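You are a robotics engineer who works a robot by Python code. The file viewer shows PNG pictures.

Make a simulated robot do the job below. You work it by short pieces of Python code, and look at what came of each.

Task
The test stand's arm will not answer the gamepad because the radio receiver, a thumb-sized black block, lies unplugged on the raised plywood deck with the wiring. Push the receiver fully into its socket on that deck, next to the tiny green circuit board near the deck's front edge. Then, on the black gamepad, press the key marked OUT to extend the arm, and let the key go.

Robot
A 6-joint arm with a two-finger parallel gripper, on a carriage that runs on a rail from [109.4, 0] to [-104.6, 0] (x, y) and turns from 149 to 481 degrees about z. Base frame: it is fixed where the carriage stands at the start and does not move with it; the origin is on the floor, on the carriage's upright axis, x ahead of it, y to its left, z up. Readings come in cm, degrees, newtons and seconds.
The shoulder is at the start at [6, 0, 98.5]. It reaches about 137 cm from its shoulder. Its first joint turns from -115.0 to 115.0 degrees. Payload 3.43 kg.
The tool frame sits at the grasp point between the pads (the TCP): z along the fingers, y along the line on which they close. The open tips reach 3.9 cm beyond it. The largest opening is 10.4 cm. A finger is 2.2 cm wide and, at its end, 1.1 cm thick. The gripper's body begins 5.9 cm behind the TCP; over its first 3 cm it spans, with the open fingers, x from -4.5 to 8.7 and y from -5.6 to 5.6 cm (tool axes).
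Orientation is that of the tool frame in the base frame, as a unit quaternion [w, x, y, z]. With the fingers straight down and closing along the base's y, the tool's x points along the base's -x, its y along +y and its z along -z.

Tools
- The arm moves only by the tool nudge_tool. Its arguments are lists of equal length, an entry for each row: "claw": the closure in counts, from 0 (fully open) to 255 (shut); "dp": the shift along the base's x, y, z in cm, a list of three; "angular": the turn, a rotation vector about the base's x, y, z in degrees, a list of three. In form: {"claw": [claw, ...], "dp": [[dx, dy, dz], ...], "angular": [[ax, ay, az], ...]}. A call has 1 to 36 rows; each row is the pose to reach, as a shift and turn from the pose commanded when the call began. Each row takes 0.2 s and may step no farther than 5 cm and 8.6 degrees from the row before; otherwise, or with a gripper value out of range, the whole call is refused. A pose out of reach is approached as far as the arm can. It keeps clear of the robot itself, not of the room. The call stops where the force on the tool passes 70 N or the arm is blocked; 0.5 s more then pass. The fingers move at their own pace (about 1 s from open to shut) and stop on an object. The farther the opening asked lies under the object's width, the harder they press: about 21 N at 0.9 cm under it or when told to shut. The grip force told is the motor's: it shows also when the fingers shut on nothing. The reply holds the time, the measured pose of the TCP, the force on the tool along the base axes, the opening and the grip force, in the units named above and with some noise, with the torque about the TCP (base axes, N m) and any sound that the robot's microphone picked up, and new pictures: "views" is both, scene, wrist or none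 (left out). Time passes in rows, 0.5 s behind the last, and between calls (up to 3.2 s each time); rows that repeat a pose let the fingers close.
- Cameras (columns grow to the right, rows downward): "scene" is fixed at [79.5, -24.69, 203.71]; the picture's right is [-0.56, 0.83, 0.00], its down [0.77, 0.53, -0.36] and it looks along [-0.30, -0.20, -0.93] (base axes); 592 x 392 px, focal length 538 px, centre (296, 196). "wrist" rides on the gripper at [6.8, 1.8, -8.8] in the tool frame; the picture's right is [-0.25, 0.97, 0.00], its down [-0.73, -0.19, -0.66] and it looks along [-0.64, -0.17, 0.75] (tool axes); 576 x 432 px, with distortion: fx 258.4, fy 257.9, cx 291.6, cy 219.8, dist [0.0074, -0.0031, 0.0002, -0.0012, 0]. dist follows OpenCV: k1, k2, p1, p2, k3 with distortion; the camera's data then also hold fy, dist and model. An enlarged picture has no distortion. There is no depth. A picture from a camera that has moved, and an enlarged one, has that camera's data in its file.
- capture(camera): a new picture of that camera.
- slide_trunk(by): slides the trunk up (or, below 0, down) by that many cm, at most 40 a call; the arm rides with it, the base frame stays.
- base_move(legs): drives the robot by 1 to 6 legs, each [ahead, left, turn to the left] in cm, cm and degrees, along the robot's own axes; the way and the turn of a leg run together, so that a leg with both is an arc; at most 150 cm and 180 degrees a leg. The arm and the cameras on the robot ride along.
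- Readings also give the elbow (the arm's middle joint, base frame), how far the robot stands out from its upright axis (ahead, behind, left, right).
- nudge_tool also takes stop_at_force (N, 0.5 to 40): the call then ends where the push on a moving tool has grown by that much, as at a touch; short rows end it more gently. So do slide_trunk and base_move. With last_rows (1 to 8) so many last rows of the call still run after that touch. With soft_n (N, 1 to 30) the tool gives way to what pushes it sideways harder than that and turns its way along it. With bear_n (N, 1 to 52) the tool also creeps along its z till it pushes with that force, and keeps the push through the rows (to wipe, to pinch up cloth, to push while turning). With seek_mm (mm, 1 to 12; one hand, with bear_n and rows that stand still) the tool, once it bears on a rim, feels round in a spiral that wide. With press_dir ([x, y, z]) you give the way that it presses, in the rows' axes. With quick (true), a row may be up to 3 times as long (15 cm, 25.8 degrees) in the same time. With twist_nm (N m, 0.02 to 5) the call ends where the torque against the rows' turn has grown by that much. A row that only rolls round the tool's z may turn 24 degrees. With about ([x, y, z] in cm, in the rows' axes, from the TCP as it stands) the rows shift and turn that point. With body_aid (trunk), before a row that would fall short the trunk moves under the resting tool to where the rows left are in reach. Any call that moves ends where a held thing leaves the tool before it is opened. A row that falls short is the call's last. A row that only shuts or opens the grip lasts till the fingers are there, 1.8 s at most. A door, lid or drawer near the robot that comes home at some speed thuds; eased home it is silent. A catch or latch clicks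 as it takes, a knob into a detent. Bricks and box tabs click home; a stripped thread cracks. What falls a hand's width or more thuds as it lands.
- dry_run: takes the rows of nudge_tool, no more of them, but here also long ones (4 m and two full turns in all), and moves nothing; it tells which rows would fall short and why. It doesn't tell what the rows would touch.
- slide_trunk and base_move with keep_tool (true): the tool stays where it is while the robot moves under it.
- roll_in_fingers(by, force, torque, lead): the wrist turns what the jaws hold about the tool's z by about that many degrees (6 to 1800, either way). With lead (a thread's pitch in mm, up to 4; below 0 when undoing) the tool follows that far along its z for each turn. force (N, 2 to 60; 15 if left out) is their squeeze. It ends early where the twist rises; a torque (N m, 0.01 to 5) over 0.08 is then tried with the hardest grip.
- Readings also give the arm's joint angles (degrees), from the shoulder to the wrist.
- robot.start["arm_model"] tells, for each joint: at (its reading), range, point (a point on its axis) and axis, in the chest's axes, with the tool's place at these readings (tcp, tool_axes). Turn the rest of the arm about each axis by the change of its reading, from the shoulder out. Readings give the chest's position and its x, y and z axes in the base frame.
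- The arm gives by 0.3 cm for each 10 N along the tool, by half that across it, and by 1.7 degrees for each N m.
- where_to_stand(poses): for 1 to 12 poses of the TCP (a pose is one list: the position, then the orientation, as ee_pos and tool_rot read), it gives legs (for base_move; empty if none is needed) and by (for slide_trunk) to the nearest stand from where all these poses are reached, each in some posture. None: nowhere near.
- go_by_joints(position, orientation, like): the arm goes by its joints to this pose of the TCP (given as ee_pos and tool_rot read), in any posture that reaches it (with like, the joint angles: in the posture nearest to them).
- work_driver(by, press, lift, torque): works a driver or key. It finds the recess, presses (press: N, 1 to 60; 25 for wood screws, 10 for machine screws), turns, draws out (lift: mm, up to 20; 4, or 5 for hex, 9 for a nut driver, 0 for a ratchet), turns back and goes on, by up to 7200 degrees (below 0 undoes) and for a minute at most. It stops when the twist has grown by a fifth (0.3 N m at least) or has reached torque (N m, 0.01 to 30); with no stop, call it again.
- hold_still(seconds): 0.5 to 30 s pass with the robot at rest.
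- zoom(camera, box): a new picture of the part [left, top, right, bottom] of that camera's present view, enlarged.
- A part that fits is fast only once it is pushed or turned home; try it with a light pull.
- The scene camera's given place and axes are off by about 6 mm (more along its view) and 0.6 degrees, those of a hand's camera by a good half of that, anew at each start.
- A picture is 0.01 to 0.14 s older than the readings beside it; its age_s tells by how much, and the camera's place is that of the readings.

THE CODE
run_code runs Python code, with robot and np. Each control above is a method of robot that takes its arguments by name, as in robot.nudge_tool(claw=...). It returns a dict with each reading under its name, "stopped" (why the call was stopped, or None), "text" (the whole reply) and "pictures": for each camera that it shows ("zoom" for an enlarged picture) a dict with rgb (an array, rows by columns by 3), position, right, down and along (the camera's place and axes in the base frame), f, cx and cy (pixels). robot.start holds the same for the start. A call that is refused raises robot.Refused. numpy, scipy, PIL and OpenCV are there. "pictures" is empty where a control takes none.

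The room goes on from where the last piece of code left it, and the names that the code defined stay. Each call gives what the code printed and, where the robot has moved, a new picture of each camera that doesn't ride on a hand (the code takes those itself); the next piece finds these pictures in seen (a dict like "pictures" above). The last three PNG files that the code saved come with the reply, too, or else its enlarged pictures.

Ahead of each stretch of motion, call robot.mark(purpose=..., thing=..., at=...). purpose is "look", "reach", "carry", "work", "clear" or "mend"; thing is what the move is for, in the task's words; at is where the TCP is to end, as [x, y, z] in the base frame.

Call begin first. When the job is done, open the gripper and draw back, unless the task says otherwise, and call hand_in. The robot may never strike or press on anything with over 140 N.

Request:
begin()

```text
The code runs in /workdir/runs/start0.
time_s: 0.0
ee_pos: [96.43, 21.34, 112.57]
tool_rot: [0.0, 0.001, 1.0, 0.0]
force: [-0.4, -0.4, -0.4]
moment: [-0.01, 0.02, 0.01]
grip_width: 10.4
grasp_force: 0.0
joint angles: [-13.3, 40.9, 0.0, 72.0, 0.0, 67.1, 13.3]
elbow: [53.38, 11.11, 147.68]
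trunk travel left (down, up): [-60.0, 39.0]
robot x, y, heading: [0.17, 0.29, -0.1]
stands out: [132.4, 127.6, 41.5, 24.7]
chest position: [0.08, 0.01, 98.49]
chest axes: [[1.0, 0.0, 0.0], [0.0, 1.0, 0.0], [0.0, 0.0, 1.0]]
at 0 s; pictures: scene
```

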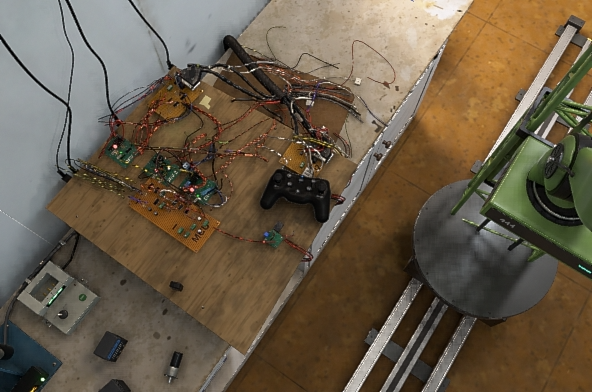

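```python
print(robot.start.keys())
for k,v in robot.start.items():
    if k not in('pictures',): print(k, v)
p=robot.start['pictures']['scene']
print({k:v for k,v in p.items() if k!='rgb'})
z1=robot.zoom(camera='scene',box=[230,205,330,271])
z2=robot.zoom(camera='scene',box=[140,260,240,326])
z3=robot.zoom(camera='scene',box=[245,160,345,226])
print({k:v for k,v in z1['pictures']['zoom'].items() if k!='rgb'})
```

```text
dict_keys(['stopped', 'text', 'time_s', 'ee_pos', 'tool_rot', 'force', 'moment', 'grip_width', 'grasp_force', 'joint angles', 'elbow', 'trunk travel left (down, up)', 'robot x, y, heading', 'stands out', 'chest position', 'chest axes', 'pictures', 'arm_model'])
stopped None
text time_s: 0.0
ee_pos: [96.43, 21.34, 112.57]
tool_rot: [0.0, 0.001, 1.0, 0.0]
force: [-0.4, -0.4, -0.4]
moment: [-0.01, 0.02, 0.01]
grip_width: 10.4
grasp_force: 0.0
joint angles: [-13.3, 40.9, 0.0, 72.0, 0.0, 67.1, 13.3]
elbow: [53.38, 11.11, 147.68]
trunk travel left (down, up): [-60.0, 39.0]
robot x, y, heading: [0.17, 0.29, -0.1]
stands out: [132.4, 127.6, 41.5, 24.7]
chest position: [0.08, 0.01, 98.49]
chest axes: [[1.0, 0.0, 0.0], [0.0, 1.0, 0.0], [0.0, 0.0, 1.0]]
time_s 0.0
ee_pos [96.43, 21.34, 112.57]
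tool_rot [0.0, 0.001, 1.0, 0.0]
force [-0.4, -0.4, -0.4]
moment [-0.01, 0.02, 0.01]
grip_width 10.4
grasp_force 0.0
joint angles [-13.3, 40.9, 0.0, 72.0, 0.0, 67.1, 13.3]
elbow [53.38, 11.11, 147.68]
trunk travel left (down, up) [-60.0, 39.0]
robot x, y, heading [0.17, 0.29, -0.1]
stands out [132.4, 127.6, 41.5, 24.7]
chest position [0.08, 0.01, 98.49]
chest axes [[1.0, 0.0, 0.0], [0.0, 1.0, 0.0], [0.0, 0.0, 1.0]]
arm_model {'at': [-13.32, 40.93, 0.0, 71.99, 0.0, 67.08, 13.32], 'range': [[-112.0, 112.0], [-18.0, 155.0], [0.0, 0.0], [2.0, 147.0], [-164.0, 164.0], [-115.0, 115.0], [-172.0, 172.0]], 'point': [[6.0, 0.0, -10.0], [6.0, 0.0, 0.0], [19.2, 3.12, 15.64], [53.4, 11.22, 49.09], [68.35, 14.76, 47.64], [96.38, 21.4, 35.45], [96.38, 21.4, 28.45]], 'axis': [[0.0, 0.0, -1.0], [-0.2304, 0.9731, 0.0], [0.0, 0.0, 0.0], [-0.2304, 0.9731, 0.0], [0.8963, 0.2122, -0.3894], [-0.2304, 0.9731, 0.0], [0.0, 0.0, -1.0]], 'slides': [False, False, False, False, False, False, False], 'tcp': [96.38, 21.4, 14.0], 'tool_axes': [[-1.0, -0.0001, 0.0], [-0.0001, 1.0, 0.0], [0.0, 0.0, -1.0]]}
{'position': array([ 79.5 , -24.69, 203.71]), 'right': array([-0.564 ,  0.8258,  0.    ]), 'down': array([ 0.77  ,  0.5259, -0.3613]), 'along': array([-0.2983, -0.2037, -0.9325]), 'f': 538.5, 'cx': 296.0, 'cy': 196.0, 'age_s': 0.024}
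{'position': array([ 79.5 , -24.69, 203.71]), 'right': array([-0.564 ,  0.8258,  0.    ]), 'down': array([ 0.77  ,  0.5259, -0.3613]), 'along': array([-0.2983, -0.2037, -0.9325]), 'f': 3188.0, 'cx': 390.7, 'cy': -52.6, 'age_s': 0.024}
at 0 s; pictures: 002_zoom.png, 003_zoom.png, 004_zoom.png
```

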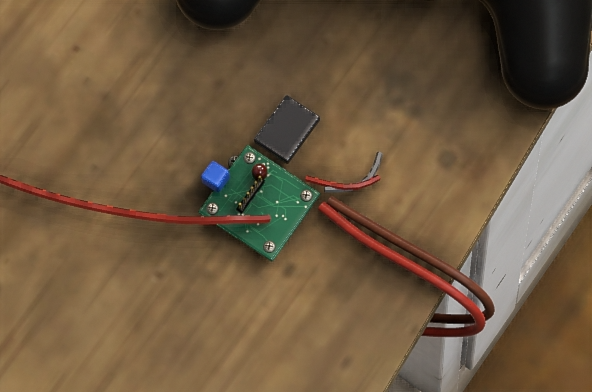

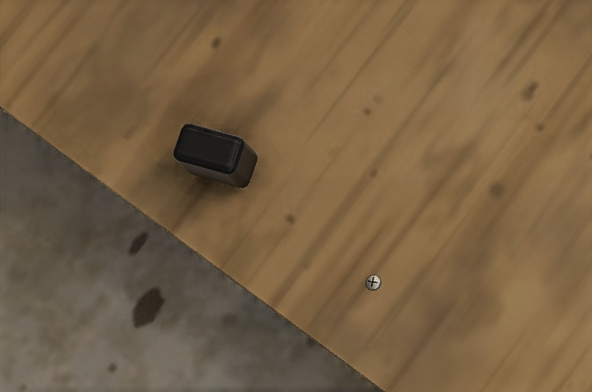

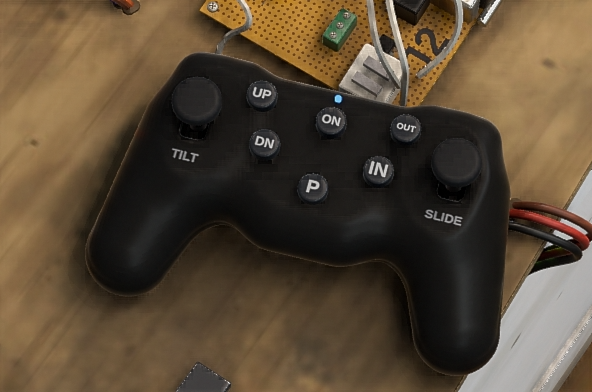

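```python
from PIL import Image
def ray(p,u,v):
    if 'dist' in p and p.get('dist') is not None:
        import cv2
        K=np.array([[p['f'],0,p['cx']],[0,p.get('fy',p['f']),p['cy']],[0,0,1]])
        x,y=cv2.undistortPoints(np.array([[[u,v]]],float),K,np.array(p['dist'],float))[0,0]
    else:
        x,y=(u-p['cx'])/p['f'],(v-p['cy'])/p['f']
    d=np.array(p['along'])+x*np.array(p['right'])+y*np.array(p['down'])
    return np.array(p['position'],float),d/np.linalg.norm(d)
def atz(p,u,v,z):
    o,d=ray(p,u,v); return o+d*(z-o[2])/d[2]
S=robot.start['pictures']['scene']
for z in (70,80,90,100):
    print(z,[np.round(atz(S,u,v,z),1) for u,v in [(176,286),(278,227),(313,182),(245,354),(49,209),(356,166)]])
print(atz(S,485,250,20))
w=robot.capture(camera='wrist')
W=w['pictures']['wrist']; print({k:v for k,v in W.items() if k!='rgb'})
Image.fromarray(W['rgb']).save('w0.png')
a=robot.zoom(camera='scene',box=[161,276,191,296])['pictures']['zoom']
Image.fromarray(a['rgb']).save('a.png')
b=robot.zoom(camera='scene',box=[256,215,301,245])['pictures']['zoom']
Image.fromarray(b['rgb']).save('b.png')
```

```text
70 [array([ 73.6, -65.1,  70. ]), array([ 46.5, -52.9,  70. ]), array([ 30.8, -52.4,  70. ]), array([ 77.1, -41.1,  70. ]), array([  76.5, -105.6,   70. ]), array([ 20.3, -45.4,  70. ])]
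80 [array([ 74., -62.,  80.]), array([ 49. , -50.8,  80. ]), array([ 34.5, -50.3,  80. ]), array([ 77.2, -39.9,  80. ]), array([ 76.7, -99.6,  80. ]), array([ 24.7, -43.8,  80. ])]
90 [array([ 74.5, -59. ,  90. ]), array([ 51.5, -48.7,  90. ]), array([ 38.1, -48.3,  90. ]), array([ 77.4, -38.7,  90. ]), array([ 77. , -93.5,  90. ]), array([ 29.1, -42.3,  90. ])]
100 [array([ 74.9, -56. , 100. ]), array([ 53.9, -46.6, 100. ]), array([ 41.7, -46.2, 100. ]), array([ 77.6, -37.4, 100. ]), array([ 77.2, -87.5, 100. ]), array([ 33.6, -40.7, 100. ])]
[ 0.03416533  1.64559662 20.        ]
{'position': array([ 89.47,  23.26, 121.15]), 'right': array([2.533e-01, 9.674e-01, 4.000e-04]), 'down': array([ 0.7284, -0.191 ,  0.6579]), 'along': array([ 0.6366, -0.1664, -0.753 ]), 'f': 258.4, 'cx': 291.6, 'cy': 219.8, 'fy': 257.9, 'dist': array([ 0.0074, -0.0031,  0.0002, -0.0012,  0.    ]), 'model': 'radial', 'age_s': 0.027}
at 0 s; pictures: w0.png, a.png, b.png
```

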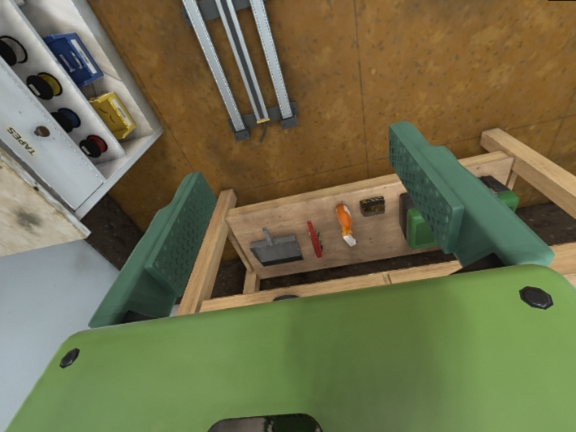

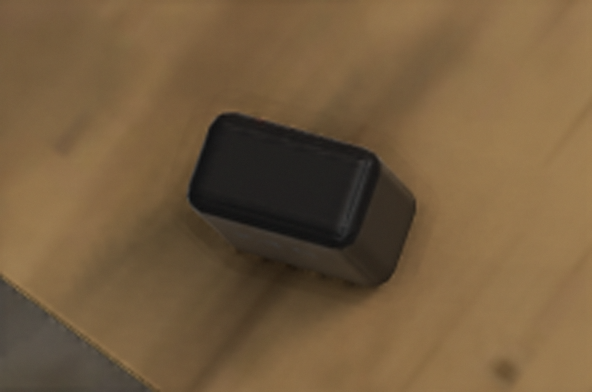

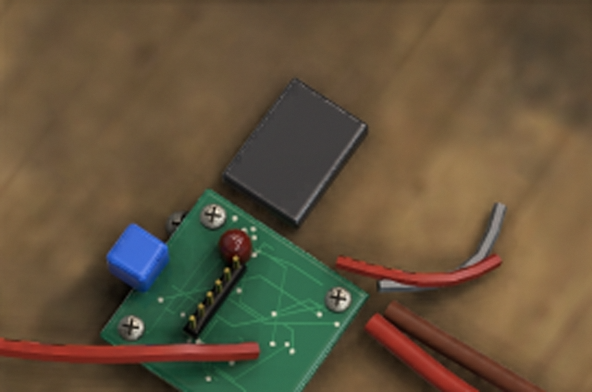

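```python
for i,bx in enumerate([[150,160,350,292],[40,120,240,252],[190,20,390,152]]):
    a=robot.zoom(camera='scene',box=bx)['pictures']['zoom']
    Image.fromarray(a['rgb']).resize((1184,784),Image.LANCZOS).save(f'o{i}.png')
```

```text
at 0 s; pictures: o0.png, o1.png, o2.png
```

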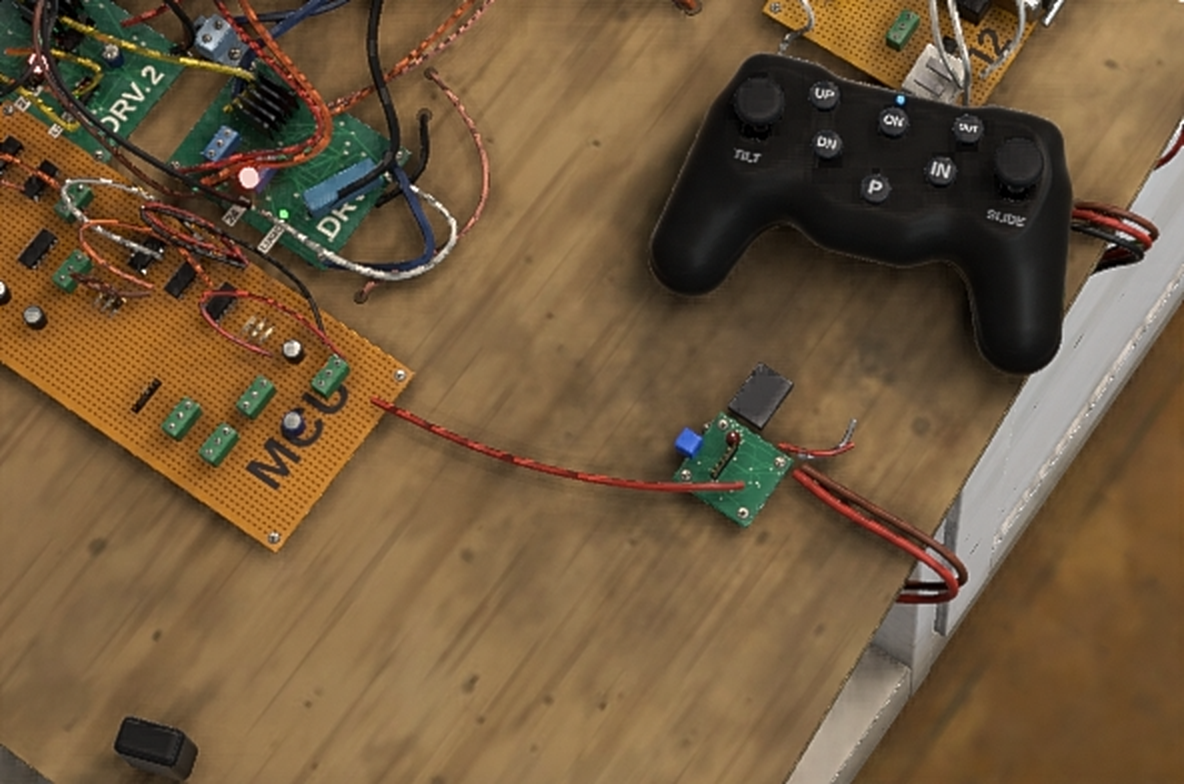

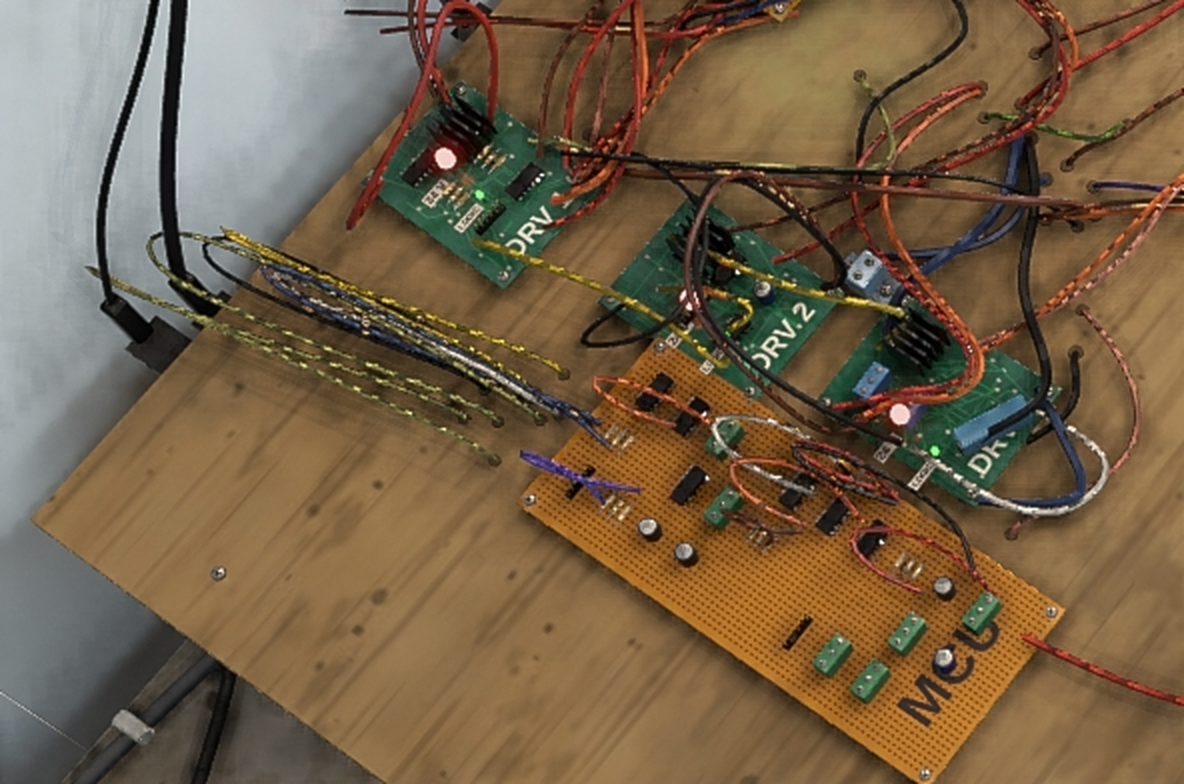

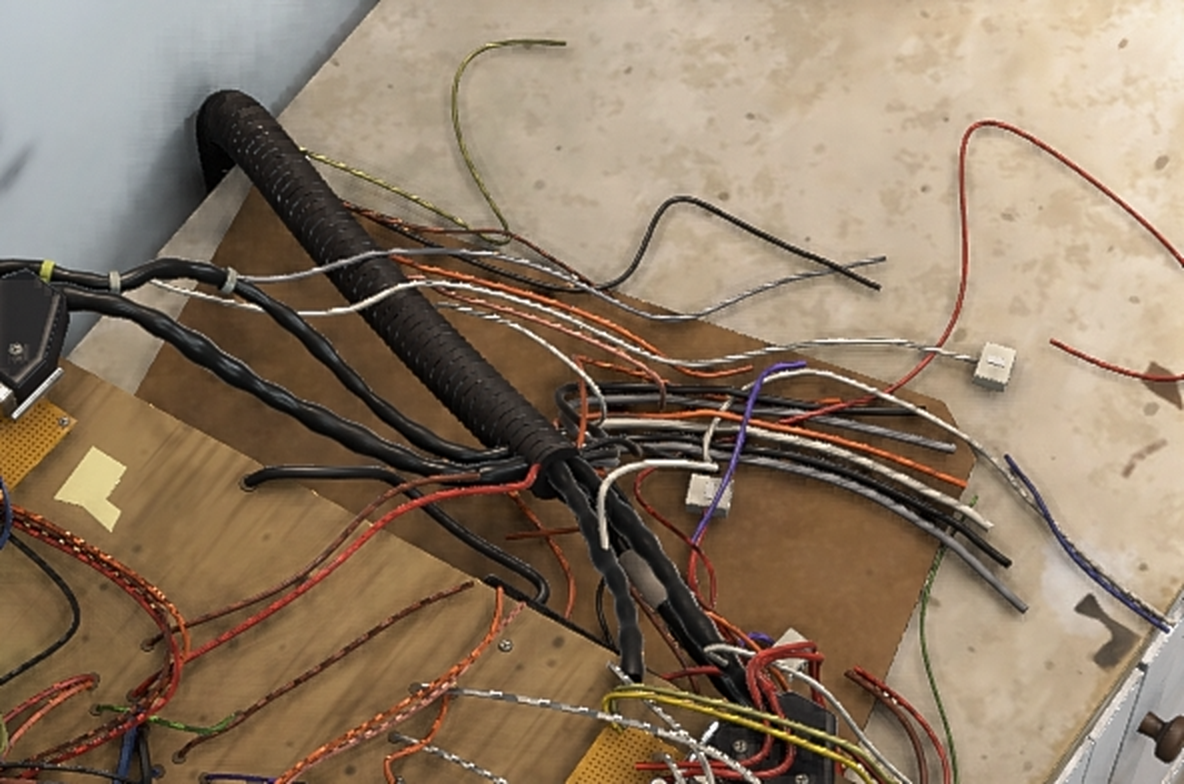

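```python
import cv2
from scipy.spatial.transform import Rotation as Rot, Slerp
zz=robot.zoom(camera='scene',box=[130,190,228,255])['pictures']['zoom']
def proj(p,X):
    X=np.atleast_2d(X)-np.array(p['position'])
    M=np.array([p['right'],p['down'],p['along']]); c=X@np.linalg.inv(M)
    x,y=c[:,0]/c[:,2],c[:,1]/c[:,2]
    if p.get('dist') is not None:
        k1,k2,p1,p2,k3=p['dist']; r2=x*x+y*y; s=1+k1*r2+k2*r2*r2
        x,y=x*s+2*p1*x*y+p2*(r2+2*x*x), y*s+p1*(r2+2*y*y)+2*p2*x*y
    return np.c_[x*p['f']+p['cx'],y*p.get('fy',p['f'])+p['cy']]
def ortho(p,x0,x1,y0,y1,z,res):
    xs=np.arange(x0,x1,res); ys=np.arange(y1,y0,-res)
    X,Y=np.meshgrid(xs,ys); uv=proj(p,np.c_[X.ravel(),Y.ravel(),np.full(X.size,z)])
    return cv2.remap(p['rgb'],uv[:,0].reshape(X.shape).astype('f4'),uv[:,1].reshape(X.shape).astype('f4'),cv2.INTER_CUBIC)
print(atz(S,190,238,90))
c=atz(S,180,228,90)
im=ortho(zz,c[0]-4,c[0]+4,c[1]-8,c[1]+8,90,0.02)
g=im.astype(float).mean(2); g-=g.mean(); g*=np.outer(np.hanning(g.shape[0]),np.hanning(g.shape[1]))
F=np.abs(np.fft.fftshift(np.fft.fft2(g,(4096,4096)))); fy=fx=np.fft.fftshift(np.fft.fftfreq(4096,0.02))
R=np.hypot(*np.meshgrid(fx,fy)); F[(R<2.8)|(R>5)]=0
for _ in range(4):
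    i,j=np.unravel_index(F.argmax(),F.shape); pit=1/R[i,j]; print(fx[j],fy[i],pit,'z if .254:',203.71-113.71*.254/pit); F[i-30:i+30,j-30:j+30]=0
for uv in [(250,354),(300,281),(345,215),(440,55),(230,375),(470,2),(400,110)]:
    print(uv,[np.round(atz(S,*uv,z),1) for z in (0,80,90)])
print(robot.dry_run(claw=[0],dp=[[-48,-62,0]],angular=[[0,0,-35]])['text'])
```

```text
[ 64.44114562 -63.18625311  90.        ]
-0.01220703125 3.955078125 0.2528383019085325 z if .254: 89.47754478263917
0.01220703125 -3.955078125 0.2528383019085325 z if .254: 89.47754478263917
-3.9794921875 -0.01220703125 0.25128716132254597 z if .254: 88.77241286665918
3.9794921875 0.01220703125 0.25128716132254597 z if .254: 88.77241286665918
(250, 354) [array([ 74.8, -48.2,   0. ]), array([ 76.6, -39. ,  80. ]), array([ 76.9, -37.8,  90. ])]
(300, 281) [array([ 42.2, -48.3,   0. ]), array([ 56.9, -39. ,  80. ]), array([ 58.7, -37.9,  90. ])]
(345, 215) [array([ 10. , -48.4,   0. ]), array([ 37.3, -39.1,  80. ]), array([ 40.7, -37.9,  90. ])]
(440, 55) [array([-78.7, -54. ,  -0. ]), array([-16.6, -42.5,  80. ]), array([ -8.8, -41.1,  90. ])]
(230, 375) [array([ 84.7, -49.9,   0. ]), array([ 82.6, -40. ,  80. ]), array([ 82.4, -38.7,  90. ])]
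(470, 2) [array([-112.9,  -56.8,    0. ]), array([-37.4, -44.2,  80. ]), array([-27.9, -42.6,  90. ])]
(400, 110) [array([-44. , -54.5,   0. ]), array([  4.5, -42.8,  80. ]), array([ 10.6, -41.4,  90. ])]
would fall short: row 1 (row 1: the arm would meet the robot's body; short by 23.5 cm and 11.0 degrees; no clear posture reaches the last pose from here; with body_aid the robot looks for a place from which the rows are in reach)
at 0 s; pictures: scene, 011_zoom.png
```

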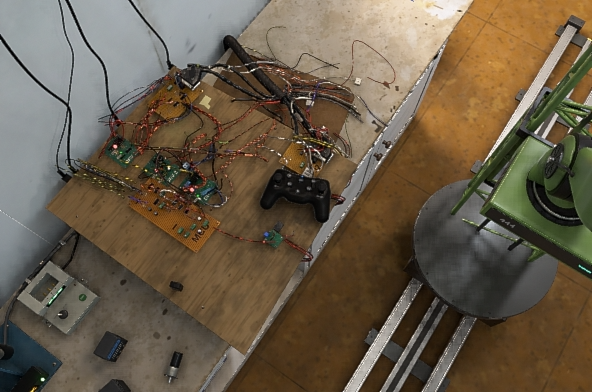

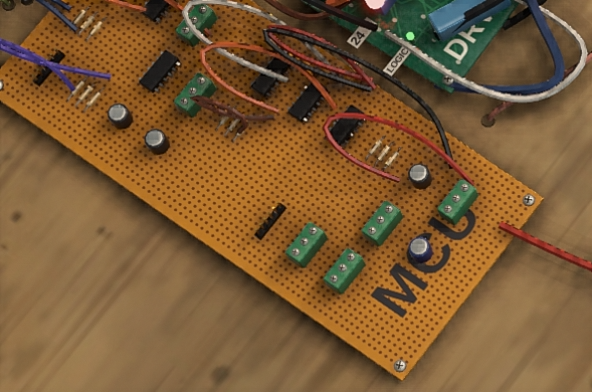

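```python
def q2R(q): return Rot.from_quat([q[1],q[2],q[3],q[0]])
def R2q(R): x,y,z,w=R.as_quat(); return [w,x,y,z]
R0=Rot.from_quat([0,1,0,0])
def down(yaw): return Rot.from_euler('z',yaw,degrees=True)*R0
P0=np.array(robot.start['ee_pos'])
for T,yaw in [((74,-59,110),-69),((74,-59,92),-69),((74,-59,92),21),((51,-48,93),-90),((51,-48,93),0),((60,-45,110),-40),((38,-48,98),-60),((80,-20,112),-20),((65,-30,112),-40),((50,-45,105),-60)]:
    r=robot.dry_run(claw=[0],dp=[list(np.array(T)-P0)],angular=[[0,0,yaw]])
    print(T,yaw,r['text'])
poses=[list(T)+R2q(down(y)) for T,y in [((74,-59,105),-69),((74,-59,92),-69),((51,-48,93),-90),((51,-48,105),-90),((38,-48,96),-90),((38,-48,110),-90)]]
print(robot.where_to_stand(poses=poses)['text'])
a=robot.zoom(camera='scene',box=[340,30,592,330])
```

```text
(74, -59, 110) -69 would fall short: row 1 (row 1: the arm would meet the robot's body; short by 30.5 cm and 25.0 degrees; no clear posture reaches the last pose from here; with body_aid the robot looks for a place from which the rows are in reach)
(74, -59, 92) -69 would fall short: row 1 (row 1: the arm would meet the robot's body; short by 31.3 cm and 25.0 degrees; no clear posture reaches the last pose from here; with body_aid the robot looks for a place from which the rows are in reach)
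(74, -59, 92) 21 would fall short: row 1 (row 1: the arm would meet the robot's body; short by 31.3 cm and 8.0 degrees; no clear posture reaches the last pose from here; with body_aid the robot looks for a place from which the rows are in reach)
(51, -48, 93) -90 would fall short: row 1 (row 1: the arm would meet the robot's body; short by 29.9 cm and 32.0 degrees; no clear posture reaches the last pose from here; with body_aid the robot looks for a place from which the rows are in reach)
(51, -48, 93) 0 would fall short: row 1 (row 1: the arm would meet the robot's body; short by 29.9 cm and 0.0 degrees; no clear posture reaches the last pose from here; with body_aid the robot looks for a place from which the rows are in reach)
(60, -45, 110) -40 would fall short: row 1 (row 1: the arm would meet the robot's body; short by 22.5 cm and 12.0 degrees; no clear posture reaches the last pose from here; with body_aid the robot looks for a place from which the rows are in reach)
(38, -48, 98) -60 would fall short: row 1 (row 1: the arm would meet the robot's body; short by 35.5 cm and 23.0 degrees; no clear posture reaches the last pose from here; with body_aid the robot looks for a place from which the rows are in reach)
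(80, -20, 112) -20 every row is in reach
(65, -30, 112) -40 would fall short: row 1 (row 1: the arm would meet the robot's body; short by 6.7 cm and 4.0 degrees; no clear posture reaches the last pose from here; it does with the tool turned by [-23.0, 19.0, 0.0] degrees about the base axes; with body_aid the robot looks for a place from which the rows are in reach)
(50, -45, 105) -60 would fall short: row 1 (row 1: the arm would meet the robot's body; short by 26.9 cm and 20.0 degrees; no clear posture reaches the last pose from here; with body_aid the robot looks for a place from which the rows are in reach)
legs: [[7.52, 0.0, 0.0], [0.0, 0.0, 30.0]]
by: 0.0
at 0 s; pictures: scene, 025_zoom.png
```

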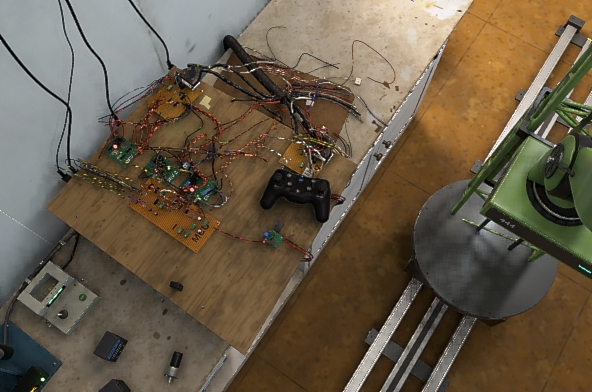

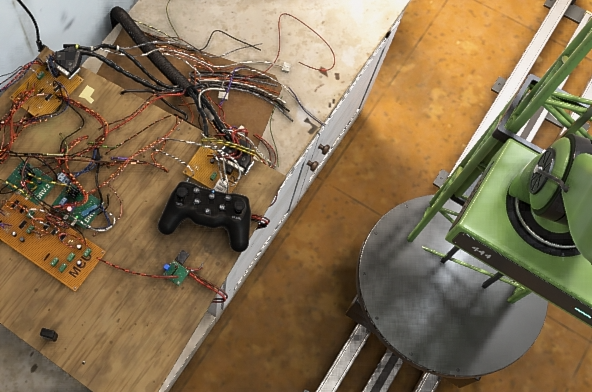

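```python
for r_ in (55,70,90,110):
  for z in (92,112):
    out=[]
    for a in (-60,-40,-25,-10,0,10,18,25,35,50,65,80):
        T=[6+r_*np.cos(np.radians(a)),-r_*np.sin(np.radians(a)),z]
        t=robot.where_to_stand(poses=[T+R2q(down(-a))])
        out.append((a,'ok' if (t.get('legs')==[] and not t.get('by')) else 'X'))
    print(r_,z,out)
print(t['text'])
```

```text
55 92 [(-60, 'X'), (-40, 'X'), (-25, 'X'), (-10, 'ok'), (0, 'ok'), (10, 'ok'), (18, 'ok'), (25, 'X'), (35, 'X'), (50, 'X'), (65, 'X'), (80, 'ok')]
55 112 [(-60, 'X'), (-40, 'X'), (-25, 'X'), (-10, 'ok'), (0, 'ok'), (10, 'ok'), (18, 'ok'), (25, 'X'), (35, 'X'), (50, 'X'), (65, 'X'), (80, 'ok')]
70 92 [(-60, 'X'), (-40, 'X'), (-25, 'X'), (-10, 'ok'), (0, 'ok'), (10, 'ok'), (18, 'ok'), (25, 'X'), (35, 'X'), (50, 'X'), (65, 'X'), (80, 'ok')]
70 112 [(-60, 'X'), (-40, 'X'), (-25, 'X'), (-10, 'ok'), (0, 'ok'), (10, 'ok'), (18, 'ok'), (25, 'X'), (35, 'X'), (50, 'X'), (65, 'X'), (80, 'ok')]
90 92 [(-60, 'X'), (-40, 'X'), (-25, 'X'), (-10, 'ok'), (0, 'ok'), (10, 'ok'), (18, 'ok'), (25, 'X'), (35, 'X'), (50, 'X'), (65, 'X'), (80, 'ok')]
90 112 [(-60, 'X'), (-40, 'X'), (-25, 'X'), (-10, 'X'), (0, 'X'), (10, 'X'), (18, 'X'), (25, 'X'), (35, 'X'), (50, 'X'), (65, 'X'), (80, 'X')]
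110 92 [(-60, 'X'), (-40, 'X'), (-25, 'X'), (-10, 'X'), (0, 'X'), (10, 'X'), (18, 'X'), (25, 'X'), (35, 'X'), (50, 'X'), (65, 'X'), (80, 'X')]
110 112 [(-60, 'X'), (-40, 'X'), (-25, 'X'), (-10, 'X'), (0, 'X'), (10, 'X'), (18, 'X'), (25, 'X'), (35, 'X'), (50, 'X'), (65, 'X'), (80, 'X')]
legs: [[7.52, 0.0, 0.0]]
by: 30.0
at 0 s; pictures: scene
```

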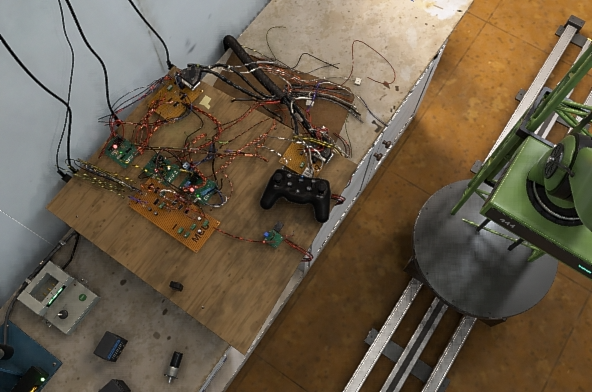

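```python
ZS=z1['pictures']['zoom']; ZR=z2['pictures']['zoom']; ZG=z3['pictures']['zoom']
robot.mark(purpose='reach',thing='radio receiver',at=[83.3,-53.1,112.6])
r=robot.base_move(legs=[[0,0,-45]])
print(r['text'])
W1=robot.capture(camera='wrist')['pictures']['wrist']
Image.fromarray(W1['rgb']).resize((1152,864),Image.LANCZOS).save('w1.png')
print(proj(W1,[[74.4,-59.3,90],[51,-48.5,89]]))
```

```text
time_s: 2.5
ee_pos: [83.73, -52.29, 112.6]
tool_rot: [0.0, 0.379, 0.925, 0.001]
force: [-0.3, -0.1, 0.0]
moment: [0.0, 0.06, 0.03]
grip_width: 10.4
grasp_force: 0.1
joint angles: [-13.3, 40.9, 0.0, 72.0, 0.0, 67.1, 13.3]
elbow: [46.03, -29.38, 147.64]
trunk travel left (down, up): [-60.0, 39.0]
robot x, y, heading: [0.07, 0.1, -44.5]
stands out: [103.9, 100.5, 102.4, 99.1]
chest position: [0.09, 0.02, 98.49]
chest axes: [[0.7133, -0.7008, 0.0], [0.7008, 0.7133, -0.0001], [0.0, 0.0001, 1.0]]
[[ 187.25503758   92.71621121]
 [-105.04126386 -244.50822545]]
at 2 s; pictures: scene, w1.png
```

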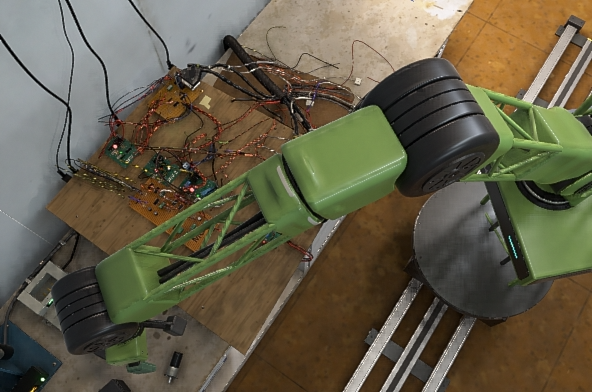

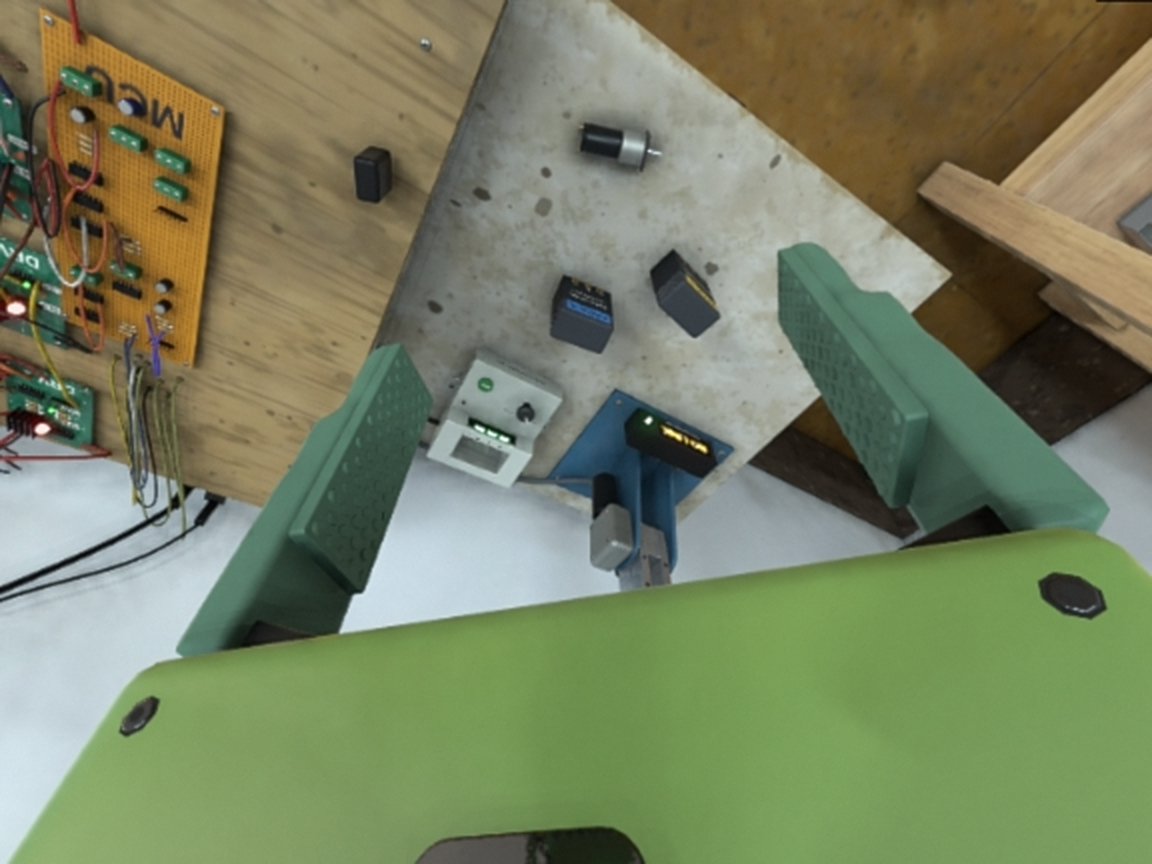

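```python
def zoom(cam,c,w,name=None,gain=1.0,gamma=1.0):
    h=w*(432/576 if cam=='wrist' else 392/592)
    p=robot.zoom(camera=cam,box=[c[0]-w/2,c[1]-h/2,c[0]+w/2,c[1]+h/2])['pictures']['zoom']
    if name:
        im=(np.clip((p['rgb']/255.)**gamma*gain,0,1)*255).astype('u1')
        Image.fromarray(im).resize((im.shape[1]*2,im.shape[0]*2),Image.LANCZOS).save(name)
    return p
Z1a=zoom('wrist',(187,88),64,'a.png',gamma=0.6)
Z1b=zoom('wrist',(310,235),150,'b.png')
Z1c=zoom('wrist',(160,60),200,'c.png')
print({k:v for k,v in Z1a.items() if k!='rgb'})
```

```text
Traceback (most recent call last):
  File "code8", line 10, in <module>
    Z1c=zoom('wrist',(160,60),200,'c.png')
  File "code8", line 3, in zoom
    p=robot.zoom(camera=cam,box=[c[0]-w/2,c[1]-h/2,c[0]+w/2,c[1]+h/2])['pictures']['zoom']
      ~~~~~~~~~~^^^^^^^^^^^^^^^^^^^^^^^^^^^^^^^^^^^^^^^^^^^^^^^^^^^^^^
Refused: -15.0 is not a number from 0 to 432
at 2 s; pictures: a.png, b.png
```

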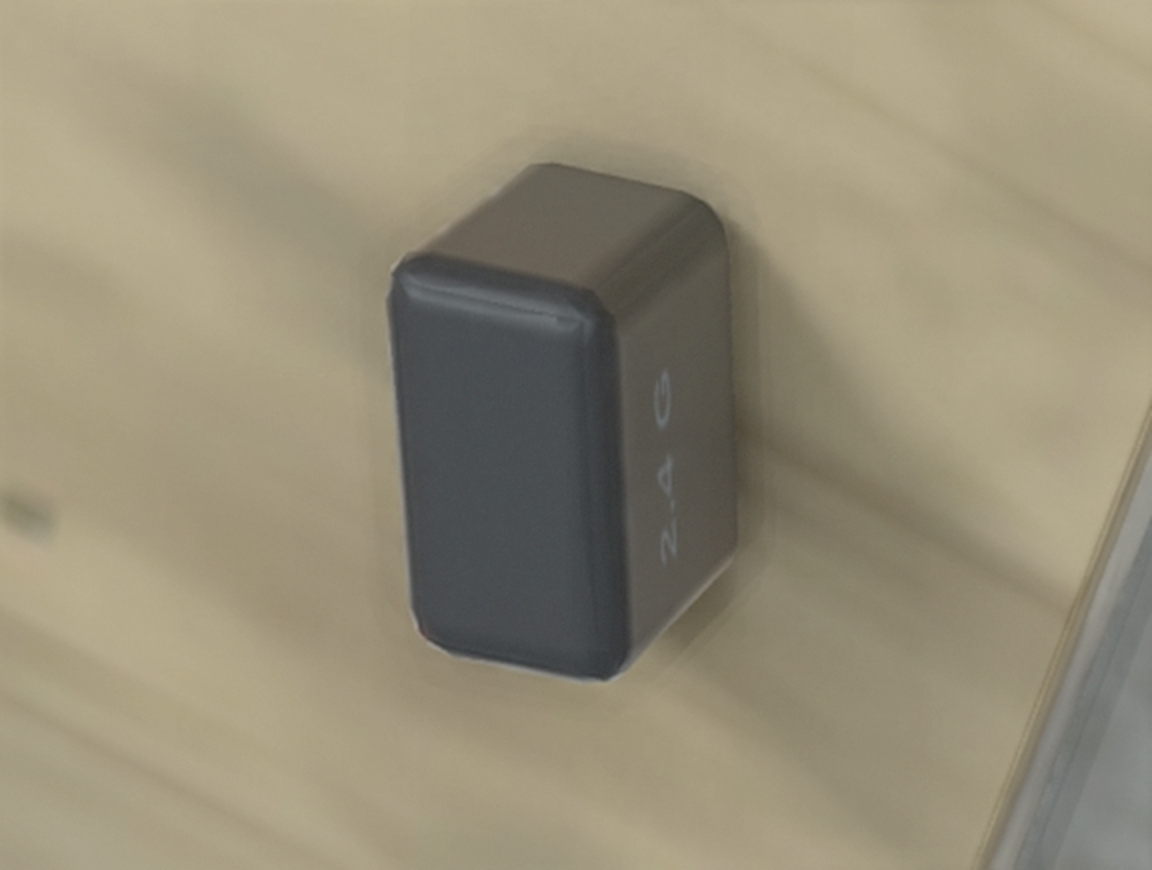

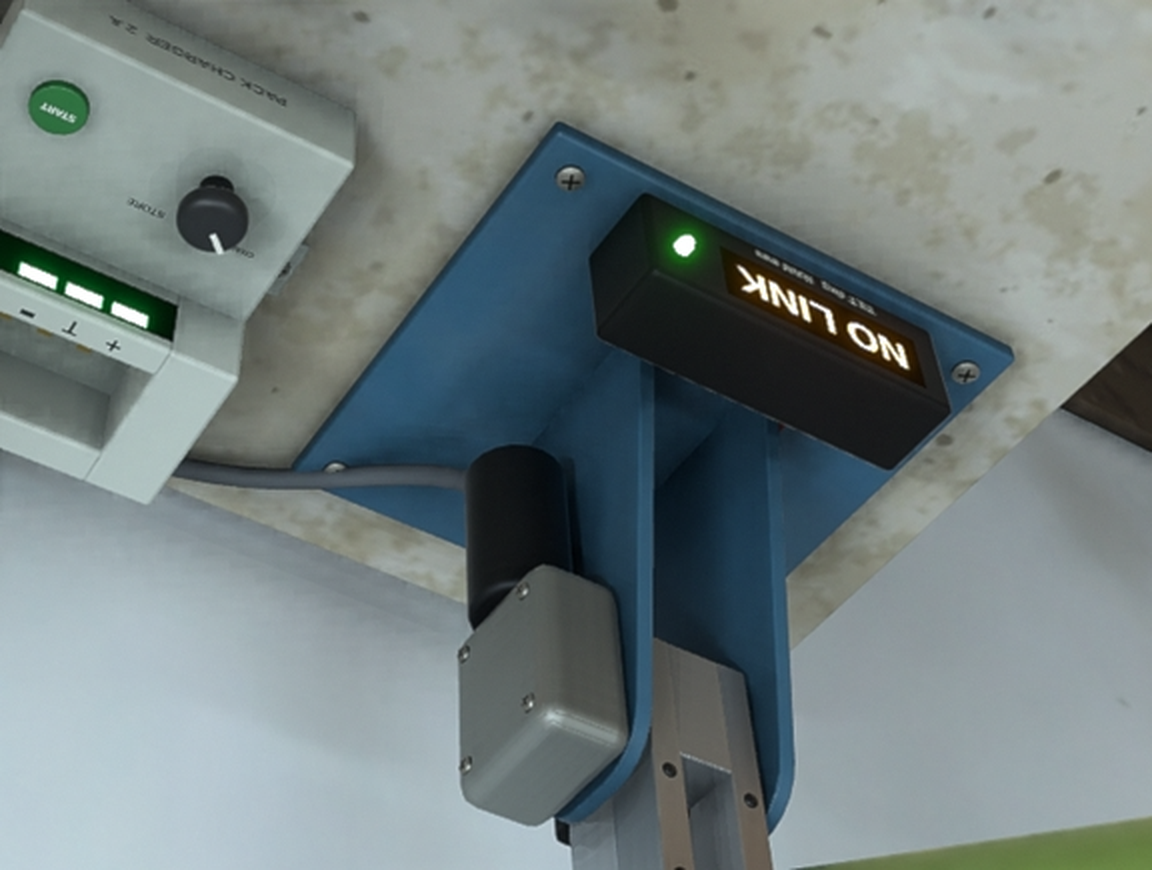

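```python
ST={'p':np.array(r['ee_pos']),'R':q2R(r['tool_rot']),'claw':0}
def upd(r):
    ST['p']=np.array(r['ee_pos']); ST['R']=q2R(r['tool_rot']); return r
def path_rows(wps,vmax=4.2,wmax=7.5,claw=None,nmin=2,smooth=True):
    """wps: list of (pos,Rot); eased, corner-rounded rows from the present pose"""
    P=[ST['p']]+[np.array(w[0],float) for w in wps]; Rs=[ST['R']]+[w[1] for w in wps]
    seg=[max(np.linalg.norm(P[i+1]-P[i])/vmax,np.degrees((Rs[i+1]*Rs[i].inv()).magnitude())/wmax,1e-3) for i in range(len(wps))]
    s=np.r_[0,np.cumsum(seg)]; L=s[-1]
    n=max(nmin,int(np.ceil(L+1.5)))
    v=np.ones(n)
    if n>=4: v[0]=v[-1]=0.4; v[1]=v[-2]=0.85
    t=np.minimum(np.cumsum(v)/v.sum()*L,L)
    pos=np.array([np.interp(t,s,np.array(P)[:,k]) for k in range(3)]).T
    if smooth and len(wps)>1 and n>3:
        q=np.vstack([P[0],pos]); pos[:-1]=0.2*q[:-2]+0.6*q[1:-1]+0.2*q[2:]
    rot=Slerp(s,Rot.concatenate(Rs))(t)
    c1=ST['claw'] if claw is None else claw
    cl=[int(round(x)) for x in np.interp(t/L,[0,0.7,1],[ST['claw'],c1,c1])]
    return dict(claw=cl,dp=(pos-ST['p']).round(3).tolist(),angular=np.degrees((rot*ST['R'].inv()).as_rotvec()).round(3).tolist())
def go(wps,claw=None,dry=False,vmax=4.2,wmax=7.5,nmin=2,smooth=True,**kw):
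    rows=path_rows(wps,vmax,wmax,claw,nmin,smooth)
    if dry: return robot.dry_run(**rows)['text']
    r=robot.nudge_tool(**rows,**kw); ST['claw']=rows['claw'][-1]; upd(r); print(r['text']); return r
T=[48.5,-51,104]
d=go([(T,down(-22))],dry=True); print(d)
if 'every row' in d:
    robot.mark(purpose='look',thing='socket',at=T)
    r=go([(T,down(-22))],views='wrist')
    W2=r['pictures']['wrist']
    Image.fromarray(W2['rgb']).resize((1152,864),Image.LANCZOS).save('w2.png')
    c=proj(W2,[52,-48.8,89])[0]; print(c)
    Z2a=zoom('wrist',c,110,'a.png',gamma=0.7)
```

```text
every row is in reach
time_s: 5.1
ee_pos: [48.63, -51.05, 103.83]
tool_rot: [-0.001, 0.191, 0.982, 0.001]
force: [0.1, 0.9, 0.2]
moment: [0.0, 0.02, 0.0]
grip_width: 10.4
grasp_force: 0.0
joint angles: [2.0, 24.7, 0.0, 118.3, -0.1, 37.1, -24.4]
elbow: [27.06, -28.28, 159.21]
joints allow a turn about the tool's z of: [190.0, -140.0]
trunk travel left (down, up): [-60.0, 39.0]
robot x, y, heading: [0.06, 0.11, -44.5]
stands out: [103.9, 100.5, 102.4, 99.1]
chest position: [0.1, 0.03, 98.49]
chest axes: [[0.7131, -0.7011, 0.0], [0.7011, 0.7131, -0.0001], [0.0001, 0.0001, 1.0]]
[332.96632977 120.10207216]
at 5 s; pictures: scene, w2.png, a.png
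```

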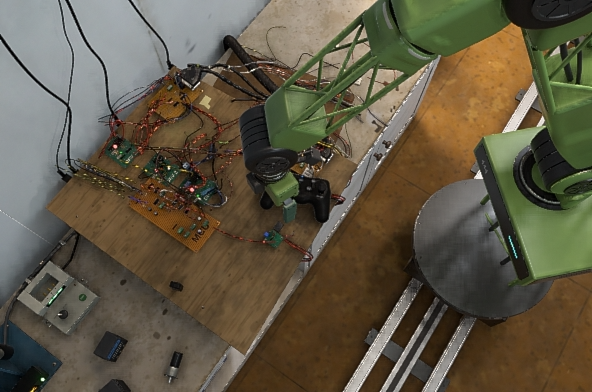

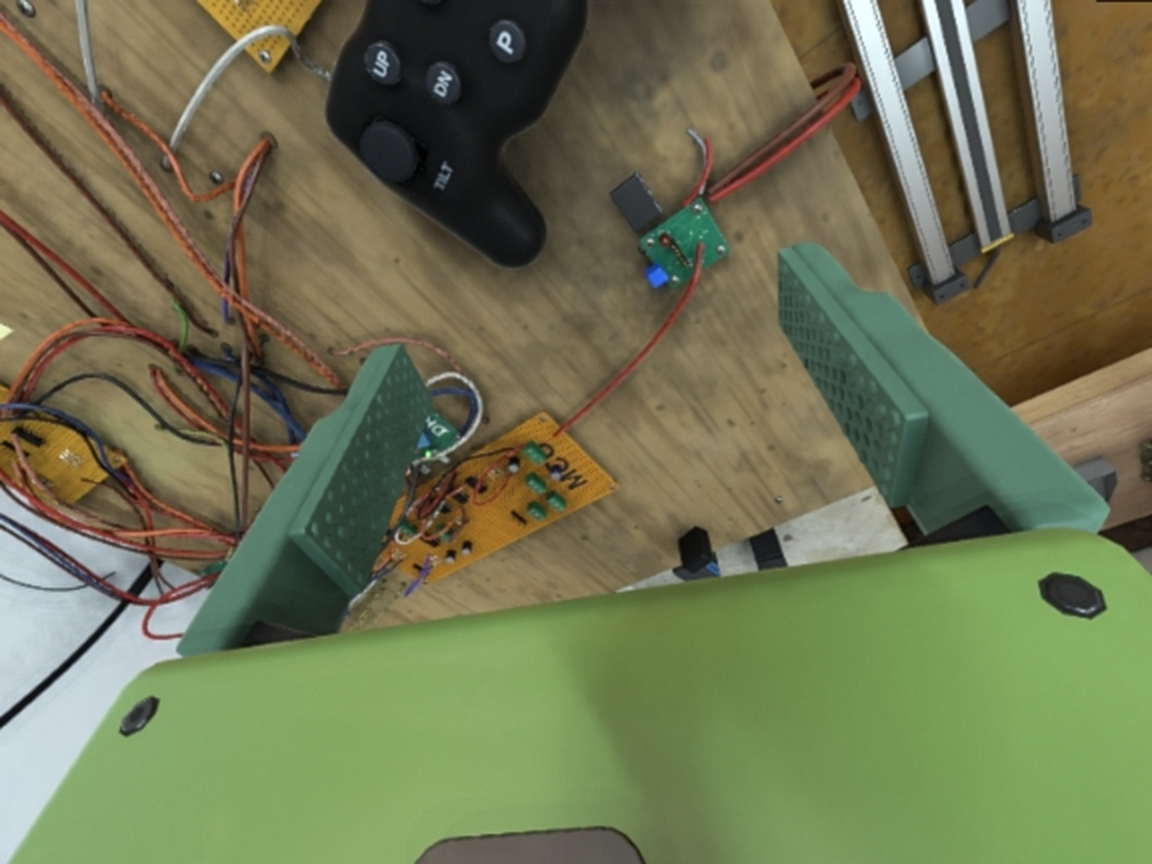

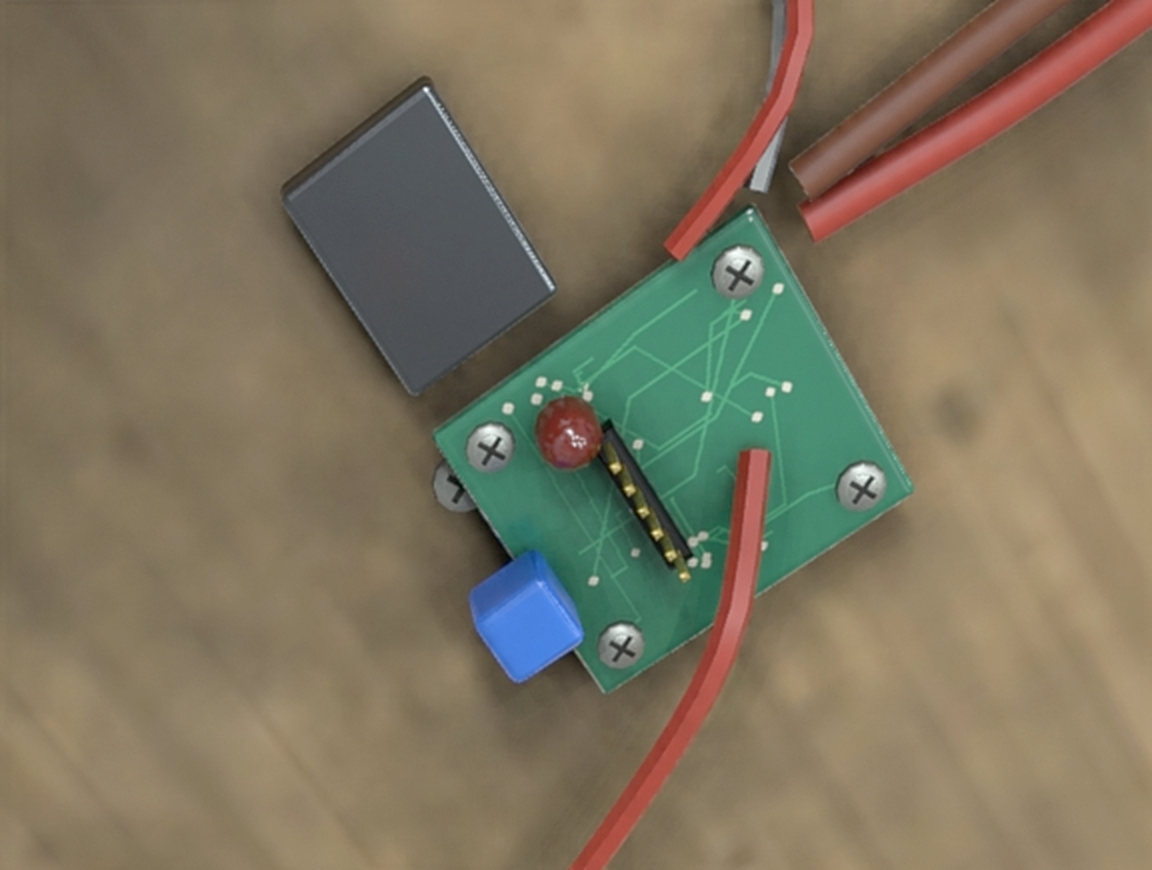

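```python
def tri(obs):
    A=np.zeros((3,3));b=np.zeros(3);rs=[]
    for p,u,v in obs:
        o,d=ray(p,u,v);M=np.eye(3)-np.outer(d,d);A+=M;b+=M@o;rs.append((o,M))
    X=np.linalg.solve(A,b); return X.round(2),[round(float(np.linalg.norm(M@(X-o))),2) for o,M in rs]
print({k:v for k,v in Z2a.items() if k!='rgb'},Z2a['rgb'].shape)
Zb=b
print('plate')
for (u,v),(u2,v2) in [((295,80),(286,200)),((367,125),(428,86)),((300,222),(555,289)),((224,175),(415,395))]:
    print(tri([(Zb,u,v),(Z2a,u2/2,v2/2)]))
print('screws')
for (u,v),(u2,v2) in [((213,215),(490,449)),((338,298),(738,273)),((131,327),(621,647)),((177,224),(455,487))]:
    print(tri([(Zb,u,v),(Z2a,u2/2,v2/2)]))
Z2b=zoom('wrist',(319,101),44,'a.png',gamma=0.6)
c=proj(W2,[74.4,-59.3,90])[0]
Z2c=zoom('wrist',c,50,'b.png',gamma=0.6)
Z2d=zoom('wrist',(330,120),300,'c.png',gamma=0.8)
```

```text
{'position': array([ 42.89, -46.71, 112.68]), 'right': array([5.982e-01, 8.014e-01, 6.000e-04]), 'down': array([ 0.6047, -0.452 ,  0.6558]), 'along': array([ 0.5257, -0.392 , -0.755 ]), 'f': 1352.3, 'cx': 71.0, 'cy': 739.5, 'age_s': 0.03} (435, 576, 3)
plate
(array([ 49.47, -50.02,  86.88]), [0.03, 0.03])
(array([ 49.45, -48.5 ,  86.91]), [0.04, 0.04])
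(array([ 51.56, -48.47,  86.92]), [0.02, 0.02])
(array([ 51.6 , -50.04,  86.9 ]), [0.04, 0.04])
screws
(array([ 52.36, -49.72,  87.15]), [0.04, 0.04])
(array([ 52.36, -47.08,  87.14]), [0.03, 0.03])
(array([ 54.8 , -49.72,  87.13]), [0.04, 0.04])
(array([ 52.7 , -50.26,  86.53]), [0.05, 0.05])
at 5 s; pictures: a.png, b.png, c.png
```

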